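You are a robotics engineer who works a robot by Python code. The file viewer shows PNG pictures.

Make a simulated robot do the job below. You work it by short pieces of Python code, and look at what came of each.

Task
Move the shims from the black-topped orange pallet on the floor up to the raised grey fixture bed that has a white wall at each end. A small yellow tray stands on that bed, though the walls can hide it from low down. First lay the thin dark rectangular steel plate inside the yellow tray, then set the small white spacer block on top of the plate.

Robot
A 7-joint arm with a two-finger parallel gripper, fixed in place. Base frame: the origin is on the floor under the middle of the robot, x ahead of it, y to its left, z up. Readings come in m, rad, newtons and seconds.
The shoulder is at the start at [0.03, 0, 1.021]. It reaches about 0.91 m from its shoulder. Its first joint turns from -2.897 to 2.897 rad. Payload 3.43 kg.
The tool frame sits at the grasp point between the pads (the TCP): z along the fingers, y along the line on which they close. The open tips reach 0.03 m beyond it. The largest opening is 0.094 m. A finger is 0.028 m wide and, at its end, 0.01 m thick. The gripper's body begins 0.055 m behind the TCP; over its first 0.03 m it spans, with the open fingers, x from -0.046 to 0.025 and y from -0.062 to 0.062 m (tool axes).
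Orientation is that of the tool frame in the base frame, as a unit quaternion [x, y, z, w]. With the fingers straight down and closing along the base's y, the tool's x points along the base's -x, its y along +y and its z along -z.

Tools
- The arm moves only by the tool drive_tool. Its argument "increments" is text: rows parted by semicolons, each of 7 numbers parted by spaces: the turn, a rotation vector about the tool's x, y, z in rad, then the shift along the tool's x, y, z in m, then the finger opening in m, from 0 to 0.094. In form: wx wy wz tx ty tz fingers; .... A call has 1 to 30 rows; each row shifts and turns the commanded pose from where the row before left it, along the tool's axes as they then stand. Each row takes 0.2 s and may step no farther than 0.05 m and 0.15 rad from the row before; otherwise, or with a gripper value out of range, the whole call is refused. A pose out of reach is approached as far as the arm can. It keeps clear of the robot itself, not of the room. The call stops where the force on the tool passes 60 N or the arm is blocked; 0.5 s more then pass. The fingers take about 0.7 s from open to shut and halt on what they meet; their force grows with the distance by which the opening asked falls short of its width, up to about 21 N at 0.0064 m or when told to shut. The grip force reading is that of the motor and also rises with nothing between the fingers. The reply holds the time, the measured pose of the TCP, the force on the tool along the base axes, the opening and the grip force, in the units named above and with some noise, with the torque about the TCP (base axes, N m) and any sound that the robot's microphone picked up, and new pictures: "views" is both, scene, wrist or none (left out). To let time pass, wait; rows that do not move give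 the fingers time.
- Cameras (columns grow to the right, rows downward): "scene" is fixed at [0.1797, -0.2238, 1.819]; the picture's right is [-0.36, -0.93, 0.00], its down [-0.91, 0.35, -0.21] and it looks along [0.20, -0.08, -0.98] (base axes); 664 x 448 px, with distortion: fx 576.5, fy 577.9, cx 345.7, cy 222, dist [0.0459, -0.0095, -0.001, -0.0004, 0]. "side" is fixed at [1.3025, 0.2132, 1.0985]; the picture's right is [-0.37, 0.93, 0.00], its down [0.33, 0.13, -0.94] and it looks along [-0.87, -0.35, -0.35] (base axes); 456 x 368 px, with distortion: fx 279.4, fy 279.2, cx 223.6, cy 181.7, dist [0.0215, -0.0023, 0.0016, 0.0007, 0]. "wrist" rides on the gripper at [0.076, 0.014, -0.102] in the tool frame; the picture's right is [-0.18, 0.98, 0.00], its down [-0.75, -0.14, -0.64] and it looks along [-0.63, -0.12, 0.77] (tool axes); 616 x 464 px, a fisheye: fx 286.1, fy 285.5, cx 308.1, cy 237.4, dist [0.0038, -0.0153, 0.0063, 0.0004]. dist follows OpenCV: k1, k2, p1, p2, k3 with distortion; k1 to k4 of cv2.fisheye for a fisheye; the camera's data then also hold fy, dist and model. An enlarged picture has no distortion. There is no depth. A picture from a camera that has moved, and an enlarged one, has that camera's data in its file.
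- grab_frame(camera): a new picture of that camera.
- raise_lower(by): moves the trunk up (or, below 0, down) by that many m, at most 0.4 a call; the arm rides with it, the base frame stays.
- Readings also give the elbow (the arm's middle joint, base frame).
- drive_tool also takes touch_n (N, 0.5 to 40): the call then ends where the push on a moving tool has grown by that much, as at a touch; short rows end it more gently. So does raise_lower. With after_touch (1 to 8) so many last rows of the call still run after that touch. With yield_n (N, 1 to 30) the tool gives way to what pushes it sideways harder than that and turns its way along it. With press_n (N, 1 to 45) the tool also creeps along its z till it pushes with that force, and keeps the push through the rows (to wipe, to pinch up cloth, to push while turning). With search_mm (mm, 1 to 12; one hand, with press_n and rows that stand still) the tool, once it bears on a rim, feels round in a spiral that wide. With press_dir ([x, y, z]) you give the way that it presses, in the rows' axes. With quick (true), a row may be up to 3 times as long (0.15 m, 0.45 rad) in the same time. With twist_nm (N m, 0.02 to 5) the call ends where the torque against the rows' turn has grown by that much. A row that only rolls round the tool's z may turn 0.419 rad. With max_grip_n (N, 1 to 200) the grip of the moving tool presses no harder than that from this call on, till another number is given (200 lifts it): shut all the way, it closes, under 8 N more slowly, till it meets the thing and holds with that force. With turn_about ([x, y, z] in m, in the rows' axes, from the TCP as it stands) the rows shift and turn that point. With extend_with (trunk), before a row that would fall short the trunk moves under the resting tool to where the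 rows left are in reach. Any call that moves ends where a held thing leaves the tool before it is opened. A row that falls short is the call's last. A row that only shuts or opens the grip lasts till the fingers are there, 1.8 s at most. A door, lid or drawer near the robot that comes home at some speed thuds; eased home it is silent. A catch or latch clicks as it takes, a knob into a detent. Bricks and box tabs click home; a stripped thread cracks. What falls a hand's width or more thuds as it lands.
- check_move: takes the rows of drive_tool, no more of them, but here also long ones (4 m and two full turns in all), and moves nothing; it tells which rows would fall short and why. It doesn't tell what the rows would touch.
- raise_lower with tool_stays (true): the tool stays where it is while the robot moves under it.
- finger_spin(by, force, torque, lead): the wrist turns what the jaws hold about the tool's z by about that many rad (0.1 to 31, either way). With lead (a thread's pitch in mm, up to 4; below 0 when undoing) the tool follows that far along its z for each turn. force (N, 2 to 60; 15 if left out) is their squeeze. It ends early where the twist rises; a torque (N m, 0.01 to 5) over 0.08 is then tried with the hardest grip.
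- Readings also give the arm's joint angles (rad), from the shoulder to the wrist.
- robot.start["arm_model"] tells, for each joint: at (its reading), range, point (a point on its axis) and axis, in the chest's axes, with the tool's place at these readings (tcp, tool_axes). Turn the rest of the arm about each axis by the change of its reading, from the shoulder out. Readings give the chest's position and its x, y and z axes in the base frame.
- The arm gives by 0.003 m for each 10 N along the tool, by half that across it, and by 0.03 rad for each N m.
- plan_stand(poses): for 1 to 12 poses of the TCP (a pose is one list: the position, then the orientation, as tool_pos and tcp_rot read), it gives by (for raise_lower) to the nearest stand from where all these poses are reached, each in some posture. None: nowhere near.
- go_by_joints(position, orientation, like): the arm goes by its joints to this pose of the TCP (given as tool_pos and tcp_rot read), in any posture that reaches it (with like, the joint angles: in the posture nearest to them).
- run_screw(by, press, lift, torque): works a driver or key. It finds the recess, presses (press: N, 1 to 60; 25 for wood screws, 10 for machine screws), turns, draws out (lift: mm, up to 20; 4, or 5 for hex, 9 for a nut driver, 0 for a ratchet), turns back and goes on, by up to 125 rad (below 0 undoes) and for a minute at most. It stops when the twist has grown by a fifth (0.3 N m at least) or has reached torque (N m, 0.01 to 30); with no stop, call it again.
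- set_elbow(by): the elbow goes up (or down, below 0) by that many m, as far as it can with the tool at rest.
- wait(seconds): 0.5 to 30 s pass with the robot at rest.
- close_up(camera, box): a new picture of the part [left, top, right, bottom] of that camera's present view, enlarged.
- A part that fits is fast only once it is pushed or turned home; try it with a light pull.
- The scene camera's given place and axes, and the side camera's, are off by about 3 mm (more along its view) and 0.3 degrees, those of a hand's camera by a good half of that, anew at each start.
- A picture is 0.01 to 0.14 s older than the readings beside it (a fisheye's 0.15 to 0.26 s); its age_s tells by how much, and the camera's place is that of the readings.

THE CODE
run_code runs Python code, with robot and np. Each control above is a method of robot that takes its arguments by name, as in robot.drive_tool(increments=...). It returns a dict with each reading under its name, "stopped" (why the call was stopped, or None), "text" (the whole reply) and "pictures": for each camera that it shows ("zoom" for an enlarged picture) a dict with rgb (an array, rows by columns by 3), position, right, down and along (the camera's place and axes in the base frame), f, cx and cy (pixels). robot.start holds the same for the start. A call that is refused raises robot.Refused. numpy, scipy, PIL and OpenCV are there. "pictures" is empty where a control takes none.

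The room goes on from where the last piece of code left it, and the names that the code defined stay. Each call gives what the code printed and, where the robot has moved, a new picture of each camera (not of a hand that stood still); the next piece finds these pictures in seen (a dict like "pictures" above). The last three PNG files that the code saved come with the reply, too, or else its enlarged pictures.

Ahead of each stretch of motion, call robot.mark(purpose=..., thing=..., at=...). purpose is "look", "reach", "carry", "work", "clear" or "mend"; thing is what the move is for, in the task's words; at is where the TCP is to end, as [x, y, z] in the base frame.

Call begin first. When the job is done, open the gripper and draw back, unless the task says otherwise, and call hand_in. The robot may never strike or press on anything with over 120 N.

Request:
begin()

```text
The code runs in /workdir/runs/start0.
clock: 0.0
tool_pos: [0.3784, 0.1688, 1.1311]
tcp_rot: [0.0, 1.0, 0.001, 0.0]
wrist_force: [-0.7, 0.1, 1.2]
ft_torque: [0.02, -0.01, 0.01]
finger_gap: 0.094
grip_force: 0.1
joint angles: [-0.257, 0.042, 0.202, 1.782, -0.009, 1.318, 0.461]
elbow: [0.077, 0.0193, 1.3811]
trunk travel left (down, up): [-0.031, 0.559]
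chest position: [-0.0002, 0.0003, 1.021]
chest axes: [[1.0, 0.0, -0.0001], [0.0, 1.0, -0.0001], [0.0001, 0.0001, 1.0]]
at 0 s; pictures: scene, wrist, side
```

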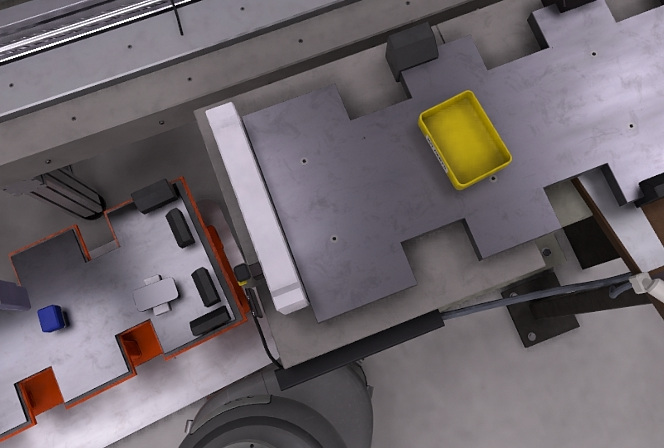

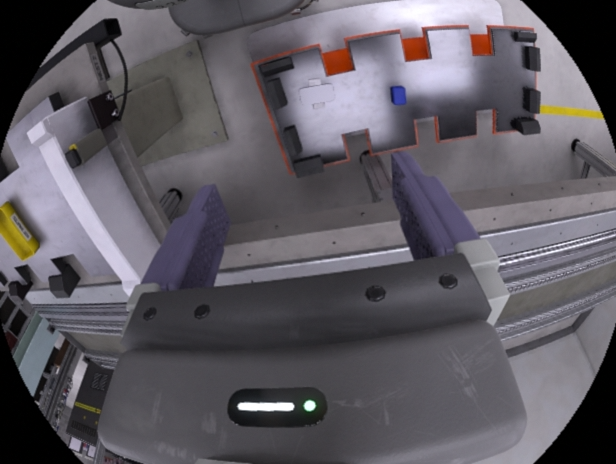

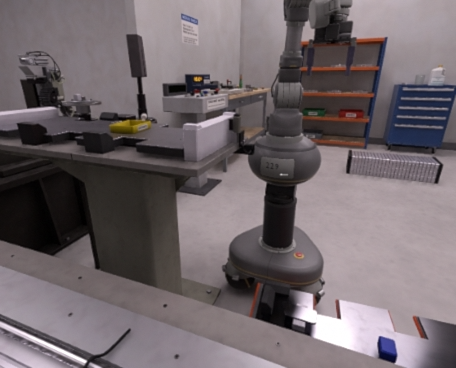

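```python
from PIL import Image
import json
print(robot.start.keys())
print(robot.start['arm_model'])
for k,v in robot.start['pictures'].items():
    print(k,{a:(b if a!='rgb' else b.shape) for a,b in v.items()})
r=robot.close_up(camera='scene',box=[0,160,280,440])
Image.fromarray(r['pictures']['zoom']['rgb']).save('a.png')
print(r['text'])
r=robot.close_up(camera='wrist',box=[240,10,560,190])
Image.fromarray(r['pictures']['zoom']['rgb']).save('b.png')
r=robot.close_up(camera='side',box=[230,260,456,368])
Image.fromarray(r['pictures']['zoom']['rgb']).save('c.png')
```

```text
dict_keys(['stopped', 'text', 'clock', 'tool_pos', 'tcp_rot', 'wrist_force', 'ft_torque', 'finger_gap', 'grip_force', 'joint angles', 'elbow', 'trunk travel left (down, up)', 'chest position', 'chest axes', 'pictures', 'arm_model'])
{'at': [-0.25639, 0.04206, 0.20193, 1.78198, -0.00855, 1.31825, 0.46024], 'range': [[-2.86234, 2.86234], [-1.46608, 2.05949], [-2.56563, 2.56563], [0.03491, 2.56563], [-2.86234, 2.86234], [-2.00713, 2.00713], [-3.00197, 3.00197]], 'point': [[0.0299, 0.0, -0.1654], [0.0298, -0.0001, 0.0002], [0.0343, 0.0011, 0.1093], [0.0782, 0.0204, 0.3624], [0.18, 0.0705, 0.3719], [0.3783, 0.1688, 0.3149], [0.3783, 0.1688, 0.2449]], 'axis': [[0.0001, 0.0001, -1.0], [-0.2536, 0.9673, 0.0], [0.0406, 0.0106, 0.9991], [-0.4422, 0.8969, 0.0084], [0.8676, 0.4301, -0.2496], [-0.4442, 0.8959, 0.0001], [0.0002, 0.0002, -1.0]], 'slides': [False, False, False, False, False, False, False], 'tcp': [0.3783, 0.1688, 0.1099], 'tool_axes': [[-1.0, -0.0001, -0.0002], [-0.0001, 1.0, 0.0002], [0.0002, 0.0002, -1.0]]}
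scene {'position': array([ 0.1797, -0.2238,  1.819 ]), 'right': array([-0.3552, -0.9348,  0.    ]), 'down': array([-0.9129,  0.3469, -0.215 ]), 'along': array([ 0.201 , -0.0764, -0.9766]), 'f': 576.5, 'cx': 345.7, 'cy': 222.0, 'fy': 577.9, 'dist': array([ 0.0459, -0.0095, -0.001 , -0.0004,  0.    ]), 'model': 'radial', 'age_s': 0.086, 'rgb': (448, 664, 3)}
wrist {'position': array([0.3024, 0.1831, 1.2328]), 'right': array([ 0.1838,  0.9829, -0.0025]), 'down': array([ 0.7535, -0.1393,  0.6426]), 'along': array([ 0.6312, -0.12  , -0.7662]), 'f': 286.1, 'cx': 308.1, 'cy': 237.4, 'fy': 285.5, 'dist': array([ 0.0038, -0.0153,  0.0063,  0.0004]), 'model': 'fisheye', 'age_s': 0.225, 'rgb': (464, 616, 3)}
side {'position': array([1.3025, 0.2132, 1.0985]), 'right': array([-0.3691,  0.9294,  0.    ]), 'down': array([ 0.3291,  0.1307, -0.9352]), 'along': array([-0.8692, -0.3452, -0.3541]), 'f': 279.4, 'cx': 223.6, 'cy': 181.7, 'fy': 279.2, 'dist': array([ 0.0215, -0.0023,  0.0016,  0.0007,  0.    ]), 'model': 'radial', 'age_s': 0.079, 'rgb': (368, 456, 3)}
1.61 times; it has an f, cx and cy of its own
at 0 s; pictures: a.png, b.png, c.png
```

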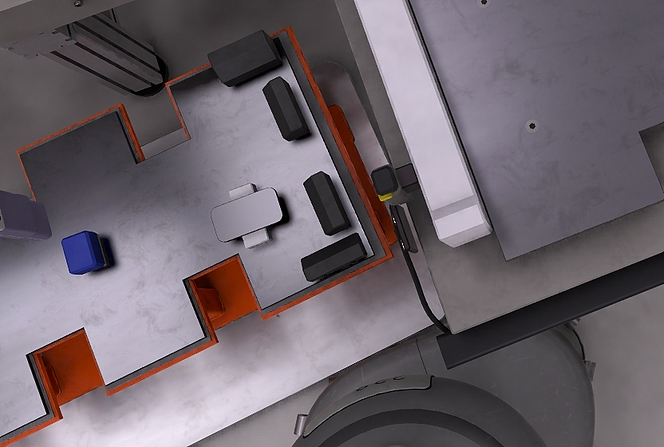

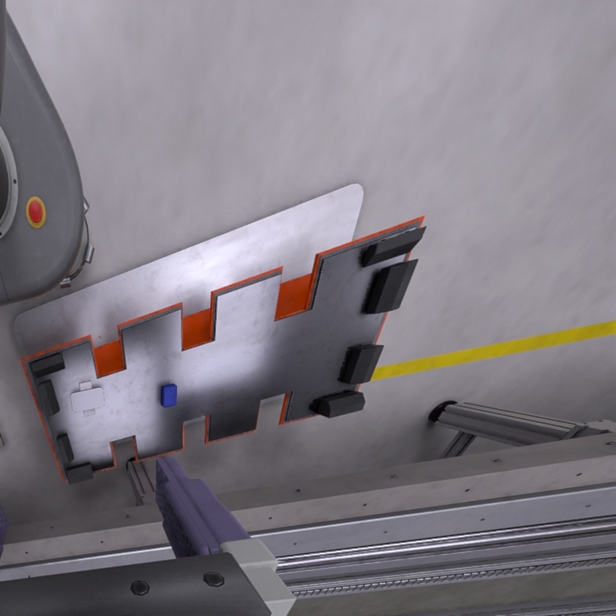

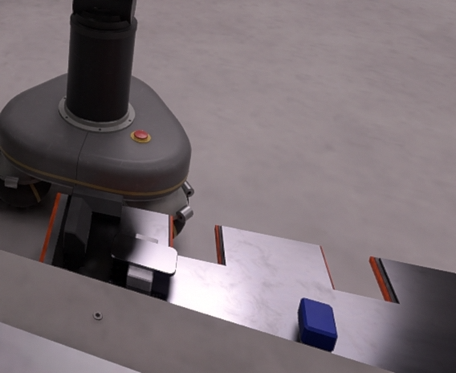

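```python
Z={}
def cu(name,cam,box):
    r=robot.close_up(camera=cam,box=box)
    z=r['pictures']['zoom']; Z[name]=z
    Image.fromarray(z['rgb']).save(name+'.png')
    print(name,r['text'],{a:(b if a!='rgb' else b.shape) for a,b in z.items()})
    return z
cu('s1','scene',[115,260,200,325]);
cu('w1','wrist',[285,65,350,125]);
cu('d1','side',[270,295,335,350]);
```

```text
s1 6.91 times; it has an f, cx and cy of its own {'position': array([ 0.1797, -0.2238,  1.819 ]), 'right': array([-0.3552, -0.9348,  0.    ]), 'down': array([-0.9129,  0.3469, -0.215 ]), 'along': array([ 0.201 , -0.0764, -0.9766]), 'f': 3985.6, 'cx': 1624.9, 'cy': -260.8, 'age_s': 0.086, 'rgb': (447, 664, 3)}
w1 7.67 times; it has an f, cx and cy of its own {'position': array([0.3024, 0.1831, 1.2328]), 'right': array([ 0.1838,  0.9829, -0.0025]), 'down': array([ 0.7535, -0.1393,  0.6426]), 'along': array([ 0.6312, -0.12  , -0.7662]), 'f': 2193.0, 'cx': 224.4, 'cy': 1526.3, 'age_s': 0.225, 'rgb': (616, 616, 3)}
d1 6.86 times; it has an f, cx and cy of its own {'position': array([1.3025, 0.2132, 1.0985]), 'right': array([-0.3691,  0.9294,  0.    ]), 'down': array([ 0.3291,  0.1307, -0.9352]), 'along': array([-0.8692, -0.3452, -0.3541]), 'f': 1916.1, 'cx': -308.1, 'cy': -770.2, 'age_s': 0.079, 'rgb': (373, 456, 3)}
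at 0 s; pictures: s1.png, w1.png, d1.png
```

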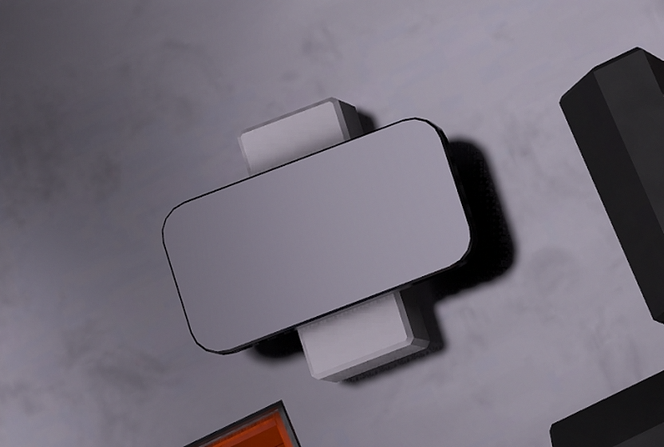

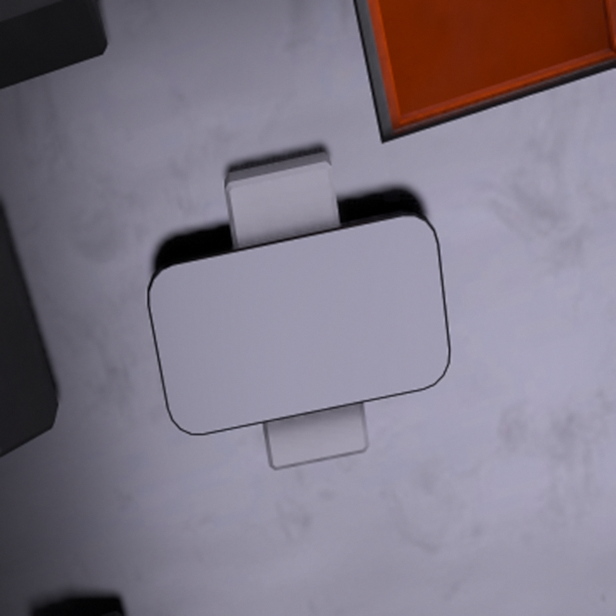

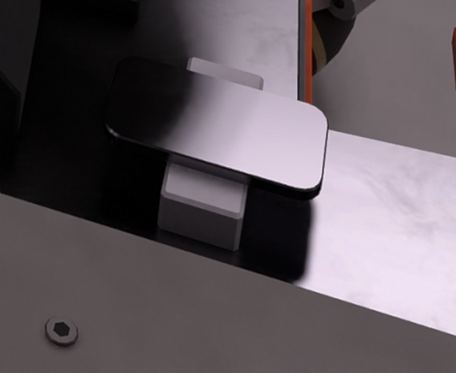

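```python
import cv2
from scipy.spatial.transform import Rotation as Rot
def ray(c,u,v):
    f=c['f'];fy=c.get('fy',f)
    K=np.array([[f,0,c['cx']],[0,fy,c['cy']],[0,0,1.]])
    p=np.array([[[u,v]]],float)
    if 'dist' in c:
        if c['model']=='fisheye': x,y=cv2.fisheye.undistortPoints(p,K,np.array(c['dist']))[0,0]
        else: x,y=cv2.undistortPoints(p,K,np.array(c['dist']))[0,0]
    else: x,y=(u-c['cx'])/f,(v-c['cy'])/fy
    d=x*np.array(c['right'])+y*np.array(c['down'])+np.array(c['along'])
    return np.array(c['position'],float),d/np.linalg.norm(d)
def proj(c,P):
    P=np.atleast_2d(P)-np.array(c['position'])
    X=np.stack([P@np.array(c['right']),P@np.array(c['down']),P@np.array(c['along'])],1)
    f=c['f'];fy=c.get('fy',f)
    K=np.array([[f,0,c['cx']],[0,fy,c['cy']],[0,0,1.]])
    if 'dist' in c:
        if c['model']=='fisheye': return cv2.fisheye.projectPoints(X[None],np.zeros(3),np.zeros(3),K,np.array(c['dist']))[0][0]
        return cv2.projectPoints(X,np.zeros(3),np.zeros(3),K,np.array(c['dist']))[0][:,0]
    return np.stack([f*X[:,0]/X[:,2]+c['cx'],fy*X[:,1]/X[:,2]+c['cy']],1)
def tri(*obs):
    A=np.zeros((3,3));b=np.zeros(3);rs=[ray(*o) for o in obs]
    for o,d in rs:
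        M=np.eye(3)-np.outer(d,d);A+=M;b+=M@o
    P=np.linalg.solve(A,b)
    return P,[float(np.linalg.norm(np.cross(P-o,d))) for o,d in rs]
def onz(c,u,v,z):
    o,d=ray(c,u,v);return o+d*(z-o[2])/d[2]
np.set_printoptions(precision=4,suppress=True,linewidth=150)
s1,w1,d1=Z['s1'],Z['w1'],Z['d1']
# block top corners: far (+x) +y ; far -y ; near -y ; near +y
print(tri((s1,241,135),(w1,367,449),(d1,243,213)))
print(tri((s1,333,99),(w1,272,468),(d1,164,192)))
print(tri((s1,414,343),(w1,226,183),(d1,189,58)))
print(tri((s1,316,377),(w1,330,162),(d1,262,78)))
cu('s2','scene',[400,75,530,205]);
cu('d2','side',[90,100,170,150]);
cu('w2','wrist',[0,180,80,280]);
```

```text
(array([0.5352, 0.2003, 0.3068]), [0.0043625217122134595, 0.006660758569118878, 0.002903602080144392])
(array([0.5358, 0.1627, 0.3064]), [0.005206374379826304, 0.006695599952809956, 0.0024194992477144994])
(array([0.4376, 0.1619, 0.3035]), [0.005161307869245999, 0.006093311251666051, 0.0020502678286042674])
(array([0.4382, 0.2003, 0.3037]), [0.004776415657786899, 0.0061117561593468685, 0.002148983957572121])
s2 3.46 times; it has an f, cx and cy of its own {'position': array([ 0.1797, -0.2238,  1.819 ]), 'right': array([-0.3552, -0.9348,  0.    ]), 'down': array([-0.9129,  0.3469, -0.215 ]), 'along': array([ 0.201 , -0.0764, -0.9766]), 'f': 1994.1, 'cx': -79.0, 'cy': 504.9, 'age_s': 0.086, 'rgb': (447, 664, 3)}
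d2 5.73 times; it has an f, cx and cy of its own {'position': array([1.3025, 0.2132, 1.0985]), 'right': array([-0.3691,  0.9294,  0.    ]), 'down': array([ 0.3291,  0.1307, -0.9352]), 'along': array([-0.8692, -0.3452, -0.3541]), 'f': 1601.2, 'cx': 762.6, 'cy': 511.0, 'age_s': 0.079, 'rgb': (373, 456, 3)}
w2 2.36 times; it has an f, cx and cy of its own {'position': array([0.3024, 0.1831, 1.2328]), 'right': array([ 0.1838,  0.9829, -0.0025]), 'down': array([ 0.7535, -0.1393,  0.6426]), 'along': array([ 0.6312, -0.12  , -0.7662]), 'f': 675.2, 'cx': 1309.8, 'cy': 340.5, 'age_s': 0.225, 'rgb': (616, 616, 3)}
at 0 s; pictures: s2.png, d2.png, w2.png
```

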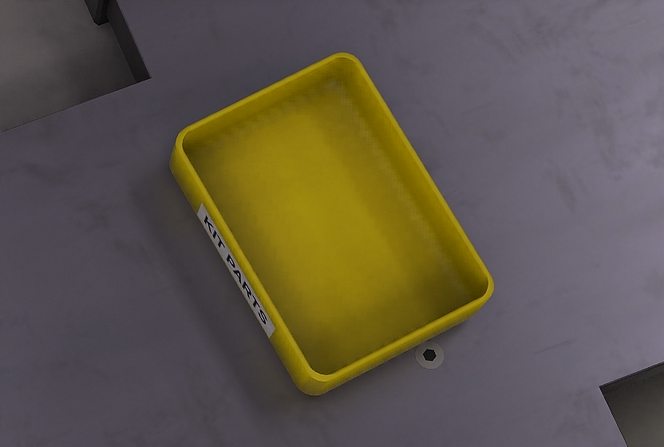

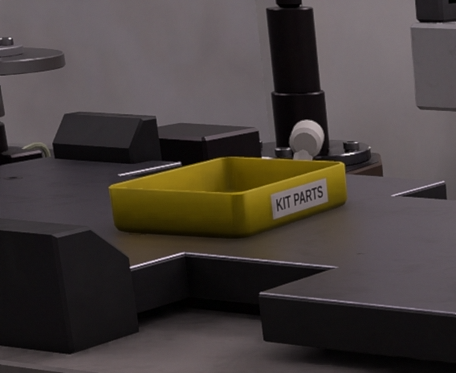

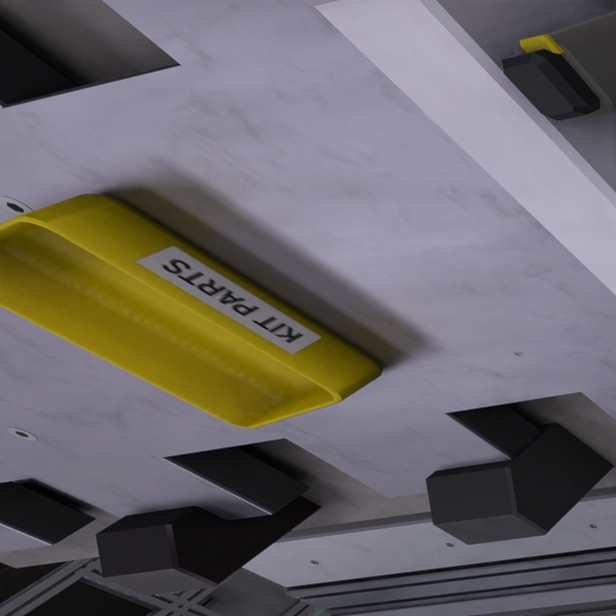

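```python
s2,w2,d2=Z['s2'],Z['w2'],Z['d2']
print('tray rim corners')
print(tri((s2,177,134),(d2,240,194),(w2,339,400)))
print(tri((s2,349,53),(d2,108,185),(w2,243,428)))
print(tri((s2,493,291),(d2,228,157)))
print(tri((s2,316,380),(d2,345,163)))
print('label')
print(tri((s2,203,204),(d2,271,194),(w2,293,354)))
print(tri((s2,275,329),(d2,327,178),(w2,137,262)))
print(tri((s2,197,215),(d2,273,220),(w2,321,337)))
print(tri((s2,268,338),(d2,328,202),(w2,174,246)))
print('bed corner')
print(tri((s2,151,77),(d2,185,253)))
print('plate')
for p in [(162,235),(178,207),(415,118),(440,133),(471,235),(458,263),(222,352),(197,338)]:
    print(onz(s1,*p,0.309))
for p in [(148,295),(170,266),(410,215),(437,240),(450,355),(430,388),(197,435),(170,415)]:
    print(onz(w1,*p,0.309))
S=robot.start['pictures']
cu('s3','scene',[180,80,340,400]);
cu('d3','side',[130,95,270,190]);
cu('s4','scene',[0,0,330,260]);
```

```text
tray rim corners
(array([ 0.4854, -0.4685,  0.9322]), [0.00295299224517484, 0.0051504749434697706, 0.0027112194360254496])
(array([ 0.4955, -0.5622,  0.9321]), [0.0017536155784539592, 0.002933005905724485, 0.0013695674072871822])
(array([ 0.3615, -0.577 ,  0.9301]), [0.003005987569211862, 0.003005987569212097])
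(array([ 0.3517, -0.4833,  0.9293]), [0.002518606107462191, 0.0025186061074620437])
label
(array([ 0.4522, -0.4694,  0.9256]), [0.0013614884564323504, 0.0031455971458652053, 0.0020580400269359423])
(array([ 0.3832, -0.4767,  0.9256]), [0.0016825785103165047, 0.0037622249117965027, 0.002469691226400464])
(array([ 0.4526, -0.4695,  0.9093]), [0.0011883003247099096, 0.0034185714901466425, 0.002556410998997405])
(array([ 0.3836, -0.477 ,  0.9094]), [0.0013093854437391224, 0.0036134161281036643, 0.002556807410204392])
bed corner
(array([ 0.5295, -0.4771,  0.8999]), [0.0025494173125353526, 0.002549417312535045])
plate
[0.5075 0.2425 0.309 ]
[0.5155 0.2339 0.309 ]
[0.516  0.1402 0.309 ]
[0.5072 0.133  0.309 ]
[0.4661 0.1335 0.309 ]
[0.4577 0.1412 0.309 ]
[0.4574 0.2338 0.309 ]
[0.4657 0.2411 0.309 ]
[0.4678 0.1208 0.309 ]
[0.4599 0.1308 0.309 ]
[0.4599 0.2204 0.309 ]
[0.4697 0.2291 0.309 ]
[0.5086 0.2293 0.309 ]
[0.5185 0.2204 0.309 ]
[0.5184 0.1295 0.309 ]
[0.5095 0.1207 0.309 ]
s3 1.40 times; it has an f, cx and cy of its own {'position': array([ 0.1797, -0.2238,  1.819 ]), 'right': array([-0.3552, -0.9348,  0.    ]), 'down': array([-0.9129,  0.3469, -0.215 ]), 'along': array([ 0.201 , -0.0764, -0.9766]), 'f': 809.9, 'cx': 451.8, 'cy': 198.2, 'age_s': 0.086, 'rgb': (447, 664, 3)}
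d3 3.26 times; it has an f, cx and cy of its own {'position': array([1.3025, 0.2132, 1.0985]), 'right': array([-0.3691,  0.9294,  0.    ]), 'down': array([ 0.3291,  0.1307, -0.9352]), 'along': array([-0.8692, -0.3452, -0.3541]), 'f': 911.3, 'cx': 304.7, 'cy': 314.0, 'age_s': 0.079, 'rgb': (373, 456, 3)}
s4 1.73 times; it has an f, cx and cy of its own {'position': array([ 0.1797, -0.2238,  1.819 ]), 'right': array([-0.3552, -0.9348,  0.    ]), 'down': array([-0.9129,  0.3469, -0.215 ]), 'along': array([ 0.201 , -0.0764, -0.9766]), 'f': 999.9, 'cx': 594.1, 'cy': 381.1, 'age_s': 0.086, 'rgb': (447, 664, 3)}
at 0 s; pictures: s3.png, d3.png, s4.png
```

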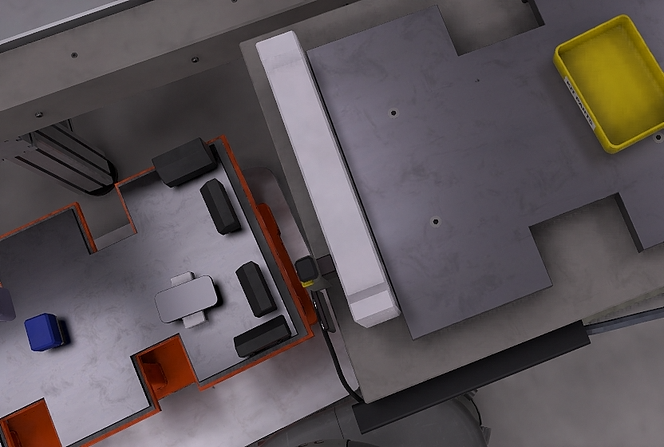

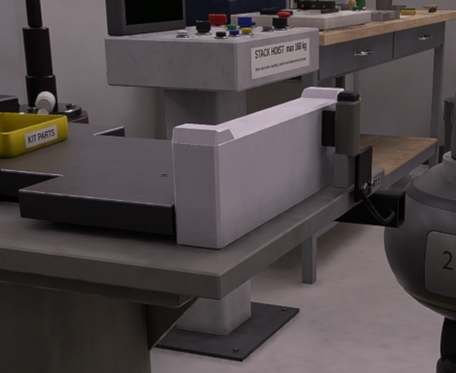

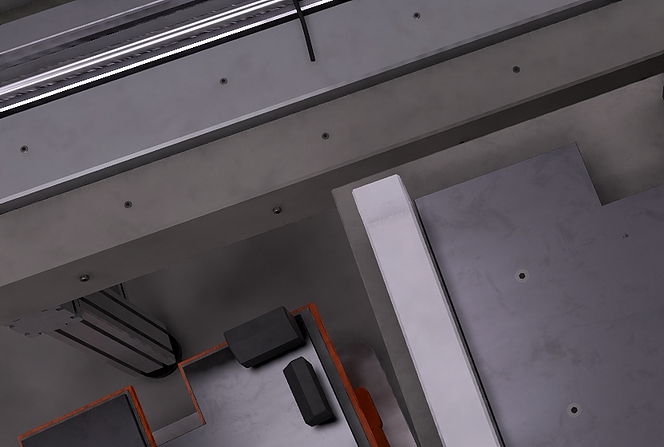

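```python
s3,d3,s4=Z['s3'],Z['d3'],Z['s4']
print('wall far top +y',tri((s3,257,42),(d3,217,131)))
print('wall far top -y',tri((s3,293,31),(d3,174,126)))
print('wall near top +y',tri((s3,355,321),(d3,343,89)))
print('table far corner',tri((s3,240,43),(d3,220,277)))
print('sensor top',tri((s3,306,267),(d3,349,95)))
print('bed corner',tri((s3,437,5),(d3,19,190)))
print('table near corner',onz(s3,366,401,0.87), onz(s3,353,405,0.85),onz(s3,359,431,0.85))
sc,wr,sd=S['scene'],S['wrist'],S['side']
# screws on the rail
for p in [(48,161),(162,122),(74,118),(189,79)]:
    print(p,[ (z,proj(sd,onz(sc,*p,z))[0].round(0),onz(sc,*p,z).round(3)) for z in (0.5,0.6,0.7,0.8)])
print(proj(sd,onz(d1,62,330,0.6)))
print(robot.plan_stand(poses=[[0.487,0.18,0.29,0,1,0,0]]))
print(robot.plan_stand(poses=[[0.487,0.18,0.29,0.7071,0.7071,0,0]]))
print(robot.plan_stand(poses=[[0.487,0.18,0.29,-0.7071,0.7071,0,0]]))
print(robot.plan_stand(poses=[[0.424,-0.52,0.93,0,1,0,0],[0.424,-0.52,1.1,0,1,0,0]]))
```

```text
wall far top +y (array([ 0.5996, -0.1484,  0.9687]), [0.0014004288424156182, 0.001400428842415576])
wall far top -y (array([ 0.5973, -0.1909,  0.9701]), [0.0008720481969415909, 0.0008720481969416603])
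wall near top +y (array([ 0.2683, -0.1493,  0.9666]), [0.0002178804335201332, 0.00021788043352012436])
table far corner (array([ 0.6603, -0.1187,  0.8591]), [0.0009990341815153238, 0.0009990341815151707])
sensor top (array([ 0.3393, -0.1188,  0.9694]), [0.0014775352844270046, 0.001477535284427032])
bed corner (array([ 0.6012, -0.3636,  0.8995]), [0.0016105323275414814, 0.0016105323275414614])
table near corner [ 0.1889 -0.123   0.87  ] [ 0.1903 -0.1052  0.85  ] [ 0.1604 -0.1021  0.85  ]
(48, 161) [(0.5, array([335., 381.]), array([0.839, 0.28 , 0.5  ])), (0.6, array([323., 320.]), array([0.789, 0.242, 0.6  ])), (0.7, array([312., 264.]), array([0.739, 0.203, 0.7  ])), (0.8, array([301., 212.]), array([0.689, 0.165, 0.8  ]))]
(162, 122) [(0.5, array([213., 337.]), array([0.84 , 0.001, 0.5  ])), (0.6, array([214., 289.]), array([ 0.79 , -0.016,  0.6  ])), (0.7, array([215., 242.]), array([ 0.74 , -0.033,  0.7  ])), (0.8, array([216., 198.]), array([ 0.69, -0.05,  0.8 ]))]
(74, 118) [(0.5, array([287., 406.]), array([0.923, 0.194, 0.5  ])), (0.6, array([280., 337.]), array([0.866, 0.163, 0.6  ])), (0.7, array([273., 276.]), array([0.81 , 0.131, 0.7  ])), (0.8, array([267., 219.]), array([0.754, 0.099, 0.8  ]))]
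(189, 79) [(0.5, array([160., 354.]), array([ 0.924, -0.094,  0.5  ])), (0.6, array([167., 301.]), array([ 0.867, -0.104,  0.6  ])), (0.7, array([173., 251.]), array([ 0.811, -0.114,  0.7  ])), (0.8, array([179., 204.]), array([ 0.755, -0.124,  0.8  ]))]
[[278.1582 343.7157]]
{'stopped': None, 'text': 'by: None', 'by': None, 'pictures': {}}
{'stopped': None, 'text': 'by: None', 'by': None, 'pictures': {}}
{'stopped': None, 'text': 'by: None', 'by': None, 'pictures': {}}
{'stopped': None, 'text': 'by: 0.2', 'by': 0.2, 'pictures': {}}
at 0 s; pictures: scene, wrist, side
```

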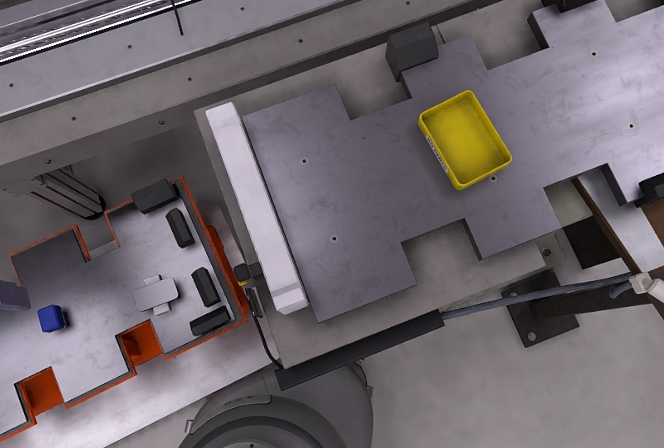

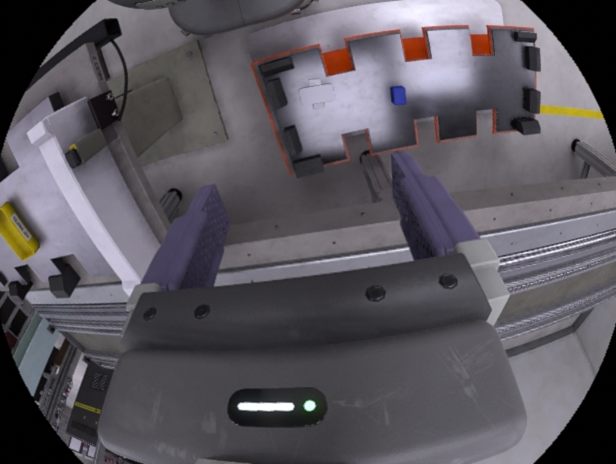

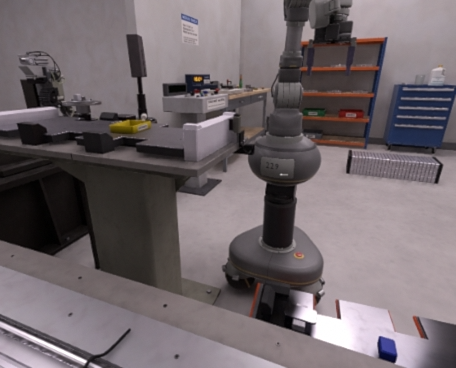

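```python
AM=robot.start['arm_model']
q0=np.array(AM['at']);RG=np.array(AM['range']);PT=np.array(AM['point']);AX=np.array(AM['axis']);AX/=np.linalg.norm(AX,axis=1)[:,None]
def fk(q,cz=1.021,allp=False):
    R=np.eye(3);t=np.zeros(3);pts=[]
    for i in range(7):
        pts.append(R@PT[i]+t+[0,0,cz])
        Ri=Rot.from_rotvec(AX[i]*(q[i]-q0[i])).as_matrix()
        t=t+R@(PT[i]-Ri@PT[i]);R=R@Ri
    p=R@np.array(AM['tcp'])+t+[0,0,cz];Rt=R@np.array(AM['tool_axes']).T
    return (p,Rt,np.array(pts)) if allp else (p,Rt)
print(fk(np.zeros(7),allp=True))
from scipy.optimize import least_squares
def ik(p,R,qi,cz):
    def f(q):
        pp,RR=fk(q,cz)
        return np.r_[pp-p,0.3*Rot.from_matrix(RR@R.T).as_rotvec(),0.0005*(q-qi)]
    s=least_squares(f,np.clip(qi,RG[:,0]+1e-3,RG[:,1]-1e-3),bounds=(RG[:,0],RG[:,1]))
    return s.x,np.linalg.norm(s.fun[:6])
R0=Rot.from_quat([0,1,0,0])
def Ryaw(deg): return Rot.from_euler('z',deg,degrees=True)*R0
for z in (0.30,0.31,0.32,0.33,0.34,0.36,0.4):
    for yaw in (0,90,-90):
        R=Ryaw(yaw)
        qi=np.array([-0.35,1.9,0,0.6,0,0.6,0.4-np.radians(yaw)])
        print(z,yaw,ik(np.array([0.487,0.18,z]),R.as_matrix(),qi,0.99),robot.plan_stand(poses=[[0.487,0.18,z,*R.as_quat()]])['by'])
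```

```text
(array([ 0.0297, -0.0001,  1.9263]), array([[ 1.    ,  0.0002, -0.0001],
       [-0.0002,  1.    ,  0.0001],
       [ 0.0001, -0.0001,  1.    ]]), array([[ 0.0299,  0.    ,  0.8556],
       [ 0.0298, -0.0001,  1.0212],
       [ 0.0298, -0.0001,  1.1304],
       [ 0.0673, -0.    ,  1.3853],
       [ 0.0298, -0.    ,  1.4928],
       [ 0.0297, -0.0001,  1.7213],
       [ 0.0297, -0.0001,  1.7913]]))
0.3 0 (array([-0.373 ,  2.0585,  0.0056,  0.6071, -0.0107,  0.4761,  0.3801]), np.float64(1.78662707922555e-07)) None
0.3 90 (array([-0.3731,  2.0583,  0.0056,  0.6076, -0.0107,  0.4758, -1.1907]), np.float64(1.798397053116832e-07)) None
0.3 -90 (array([-0.3729,  2.0584,  0.0056,  0.6073, -0.0107,  0.4759,  1.9508]), np.float64(1.7893005348722387e-07)) None
0.31 0 (array([-0.3727,  2.0043,  0.0056,  0.6985, -0.0118,  0.4389,  0.3813]), np.float64(5.490160280759051e-07)) None
0.31 90 (array([-0.3728,  2.0042,  0.0056,  0.6989, -0.0118,  0.4386, -1.1895]), np.float64(5.519029422505683e-07)) None
0.31 -90 (array([-0.3726,  2.0043,  0.0056,  0.6987, -0.0118,  0.4388,  1.952 ]), np.float64(5.492908314091481e-07)) None
0.32 0 (array([-0.3726,  1.9572,  0.0055,  0.7746, -0.0126,  0.4098,  0.3822]), np.float64(8.215347499629138e-07)) None
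0.32 90 (array([-0.3726,  1.9571,  0.0054,  0.775 , -0.0126,  0.4096, -1.1885]), np.float64(8.228533667552234e-07)) None
0.32 -90 (array([-0.3724,  1.9572,  0.0055,  0.7748, -0.0126,  0.4097,  1.9529]), np.float64(8.222317598954313e-07)) None
0.33 0 (array([-0.3725,  1.9146,  0.0053,  0.8411, -0.0131,  0.386 ,  0.383 ]), np.float64(1.0121313910616706e-06)) None
0.33 90 (array([-0.3725,  1.9145,  0.0053,  0.8415, -0.0131,  0.3858, -1.1878]), np.float64(1.0123392070276699e-06)) None
0.33 -90 (array([-0.3723,  1.9146,  0.0053,  0.8413, -0.0131,  0.3859,  1.9537]), np.float64(1.0124992957640234e-06)) None
0.34 0 (array([-0.3724,  1.8751,  0.0051,  0.9007, -0.0135,  0.366 ,  0.3837]), np.float64(1.1555485822576592e-06)) None
0.34 90 (array([-0.3724,  1.875 ,  0.0051,  0.901 , -0.0135,  0.3658, -1.1871]), np.float64(1.1561814224309653e-06)) None
0.34 -90 (array([-0.3723,  1.875 ,  0.0051,  0.9008, -0.0135,  0.3659,  1.9544]), np.float64(1.155555597929401e-06)) None
0.36 0 (array([-0.3724,  1.8024,  0.0048,  1.0052, -0.014 ,  0.3342,  0.3847]), np.float64(1.3624384607437058e-06)) None
0.36 90 (array([-0.3724,  1.8023,  0.0048,  1.0055, -0.014 ,  0.334 , -1.1861]), np.float64(1.3629349824476128e-06)) None
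0.36 -90 (array([-0.3723,  1.8023,  0.0048,  1.0053, -0.0141,  0.3341,  1.9554]), np.float64(1.3625942996659295e-06)) None
0.4 0 (array([-0.3724,  1.6727,  0.0043,  1.1758, -0.0145,  0.2932,  0.386 ]), np.float64(1.620579439182447e-06)) 0.0
0.4 90 (array([-0.3725,  1.6726,  0.0043,  1.1761, -0.0145,  0.293 , -1.1847]), np.float64(1.6208376118995947e-06)) 0.0
0.4 -90 (array([-0.3723,  1.6727,  0.0043,  1.1759, -0.0146,  0.2931,  1.9567]), np.float64(1.6199552612515704e-06)) 0.0
at 0 s; pictures: scene, wrist, side
```

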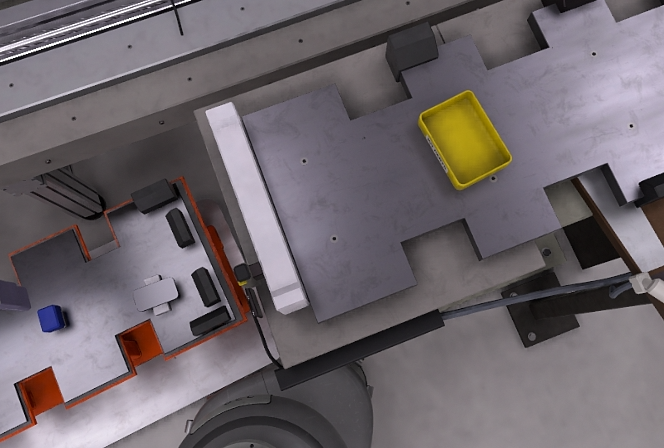

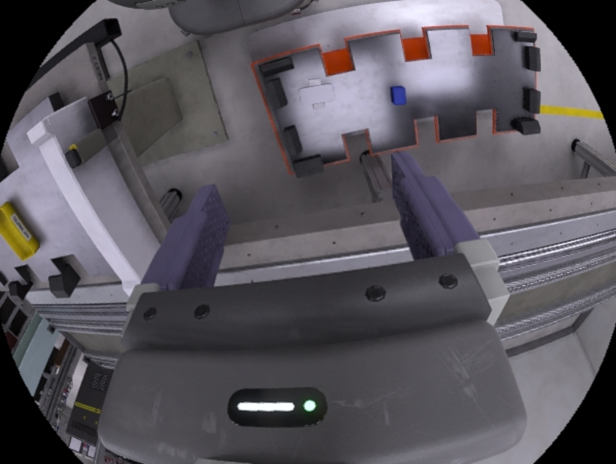

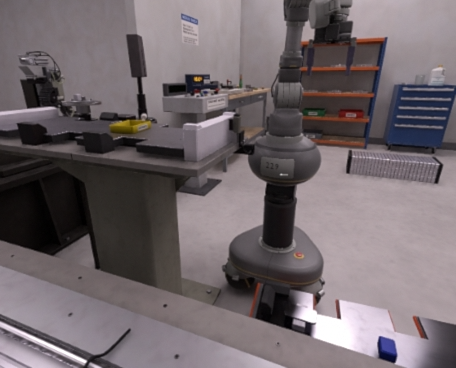

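```python
def rows_from(p,R,poses):
    out=[]
    p=np.array(p,float)
    for pp,RR,g in poses:
        w=(R.inv()*RR).as_rotvec(); t=R.inv().apply(np.array(pp)-p)
        out.append(' '.join('%.5f'%x for x in [*w,*t,g])); p=np.array(pp,float);R=RR
    return '; '.join(out)
P_=np.array(robot.start['tool_pos']);R_=Rot.from_quat(robot.start['tcp_rot'])
for yaw in (0,90,-90):
  for z in (0.34,0.325,0.31):
    r=robot.check_move(increments=rows_from(P_,R_,[([0.487,0.18,0.6],Ryaw(yaw),0.094),([0.487,0.18,0.4],Ryaw(yaw),0.094),([0.487,0.18,z],Ryaw(yaw),0.094)]))
    print(yaw,z,r['text'])
```

```text
0 0.34 every row is in reach
0 0.325 would fall short: row 3 (row 3: joint 2 at its end (1 is at the shoulder); short by 0.004 m and 0.0 rad; no clear posture reaches the last pose from here; it does with the tool turned by [0.367, -0.367, 0.0] rad about the base axes; with extend_with the robot looks for a place from which the rows are in reach)
0 0.31 would fall short: row 3 (row 3: joint 2 at its end (1 is at the shoulder); short by 0.018 m and 0.0 rad; no clear posture reaches the last pose from here; with extend_with the robot looks for a place from which the rows are in reach)
90 0.34 every row is in reach
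90 0.325 would fall short: row 3 (row 3: joint 2 at its end (1 is at the shoulder); short by 0.005 m and 0.0 rad; no clear posture reaches the last pose from here; it does with the tool turned by [0.0, -0.524, 0.0] rad about the base axes; with extend_with the robot looks for a place from which the rows are in reach)
90 0.31 would fall short: row 3 (row 3: joint 2 at its end (1 is at the shoulder); short by 0.02 m and 0.0 rad; no clear posture reaches the last pose from here; with extend_with the robot looks for a place from which the rows are in reach)
-90 0.34 every row is in reach
-90 0.325 would fall short: row 3 (row 3: joint 2 at its end (1 is at the shoulder); short by 0.003 m and 0.0 rad; no clear posture reaches the last pose from here; it does with the tool turned by [0.367, -0.367, 0.0] rad about the base axes; with extend_with the robot looks for a place from which the rows are in reach)
-90 0.31 would fall short: row 3 (row 3: joint 2 at its end (1 is at the shoulder); short by 0.018 m and 0.0 rad; no clear posture reaches the last pose from here; with extend_with the robot looks for a place from which the rows are in reach)
at 0 s; pictures: scene, wrist, side
```

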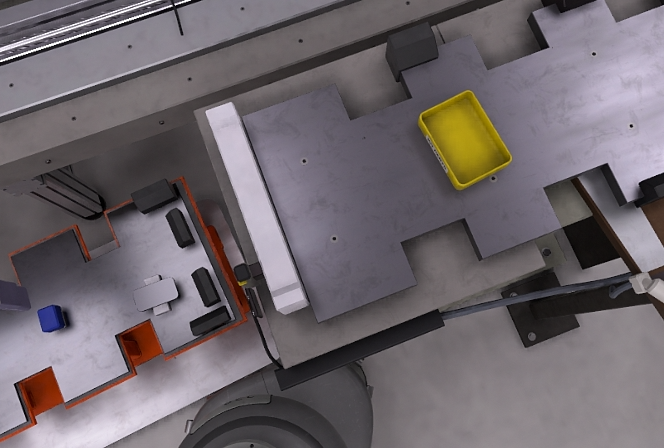

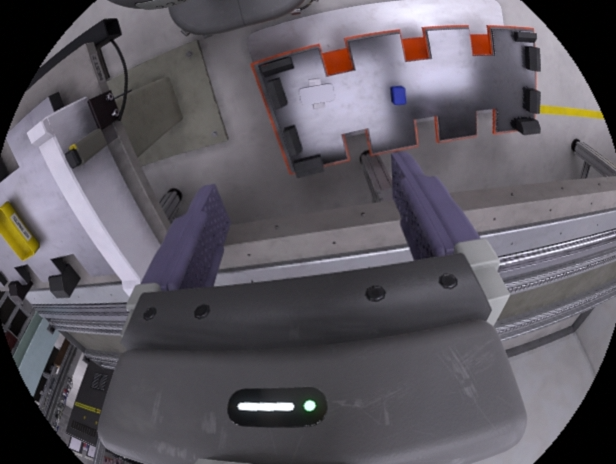

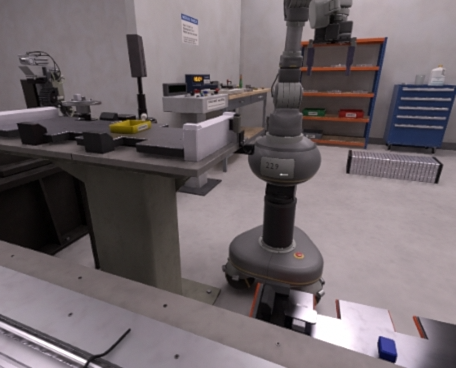

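```python
cu('d4','side',[295,20,370,85]);
cu('w3','wrist',[130,130,500,310]);
cu('s5','scene',[415,85,517,195]);
print(proj(Z['d4'],[P_,P_+[0,0.047,-0.03],P_+[0,-0.047,-0.03],P_+[0,0.057,-0.03],P_+[0,-0.057,-0.03]]))
print(proj(Z['w3'],[P_+[a,b,-0.03] for a in (-0.014,0.014) for b in (-0.047,0.047)]))
```

```text
d4 5.76 times; it has an f, cx and cy of its own {'position': array([1.3025, 0.2132, 1.0985]), 'right': array([-0.3691,  0.9294,  0.    ]), 'down': array([ 0.3291,  0.1307, -0.9352]), 'along': array([-0.8692, -0.3452, -0.3541]), 'f': 1608.4, 'cx': -394.0, 'cy': 926.3, 'age_s': 0.079, 'rgb': (373, 456, 3)}
w3 1.34 times; it has an f, cx and cy of its own {'position': array([0.3024, 0.1831, 1.2328]), 'right': array([ 0.1838,  0.9829, -0.0025]), 'down': array([ 0.7535, -0.1393,  0.6426]), 'along': array([ 0.6312, -0.12  , -0.7662]), 'f': 382.7, 'cx': 292.0, 'cy': 339.4, 'age_s': 0.225, 'rgb': (616, 616, 3)}
s5 4.09 times; it has an f, cx and cy of its own {'position': array([ 0.1797, -0.2238,  1.819 ]), 'right': array([-0.3552, -0.9348,  0.    ]), 'down': array([-0.9129,  0.3469, -0.215 ]), 'along': array([ 0.201 , -0.0764, -0.9766]), 'f': 2355.9, 'cx': -158.0, 'cy': 556.2, 'age_s': 0.086, 'rgb': (447, 664, 3)}
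[[203.5513 247.8476]
 [295.3956 311.7415]
 [100.0559 311.9589]
 [317.1114 311.7174]
 [ 80.166  311.981 ]]
[[166.0069 263.1338]
 [415.3289 219.9992]
 [191.4277 320.2124]
 [413.9625 286.2212]]
at 0 s; pictures: d4.png, w3.png, s5.png
```

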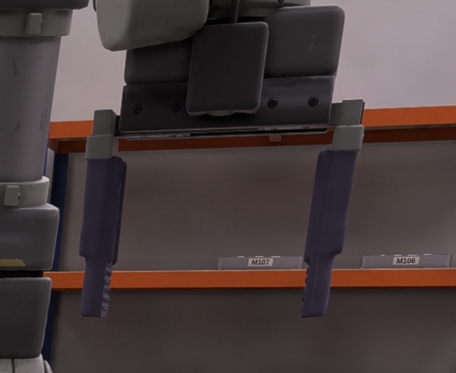

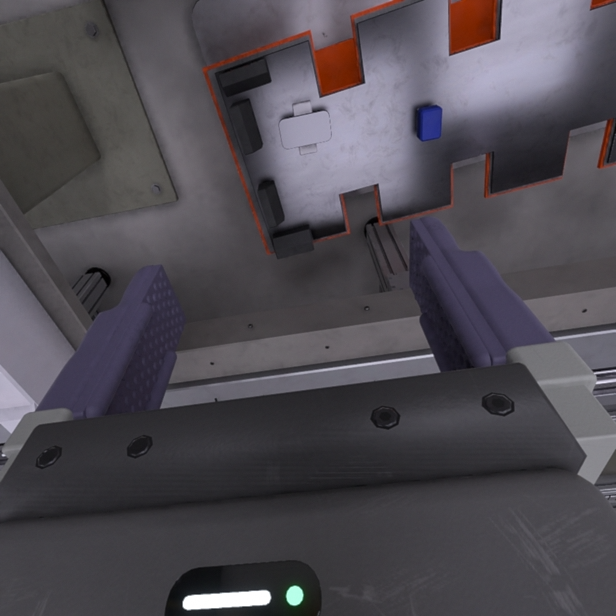

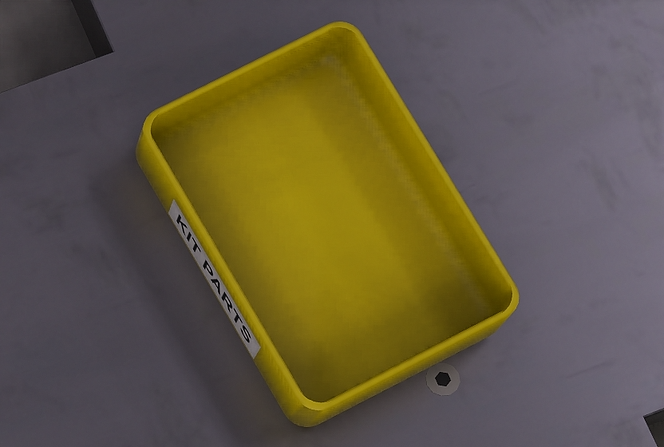

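```python
s5=Z['s5']
im=s5['rgb']
Image.fromarray(im).crop((120,0,540,447)).resize((1260,1341),Image.LANCZOS).save('t.png')
for p in [(152,130),(299,388),(160,111),(329,28),(354,36),(511,291),(504,310),(326,402)]:
    print(p,onz(s5,*p,0.931))
Image.fromarray((255*(d1['rgb']/255.)**0.5).astype('uint8')).crop((90,40,350,270)).resize((1300,1150),Image.LANCZOS).save('u.png')
Image.fromarray((255*(s1['rgb']/255.)**0.6).astype('uint8')).crop((140,80,540,400)).resize((1200,960),Image.LANCZOS).save('v.png')
```

```text
(152, 130) [ 0.4822 -0.4721  0.931 ]
(299, 388) [ 0.3619 -0.4848  0.931 ]
(160, 111) [ 0.4886 -0.4782  0.931 ]
(329, 28) [ 0.4975 -0.5561  0.931 ]
(354, 36) [ 0.4907 -0.5642  0.931 ]
(511, 291) [ 0.3689 -0.5789  0.931 ]
(504, 310) [ 0.3627 -0.5731  0.931 ]
(326, 402) [ 0.3529 -0.4924  0.931 ]
at 0 s; pictures: t.png, u.png, v.png
```

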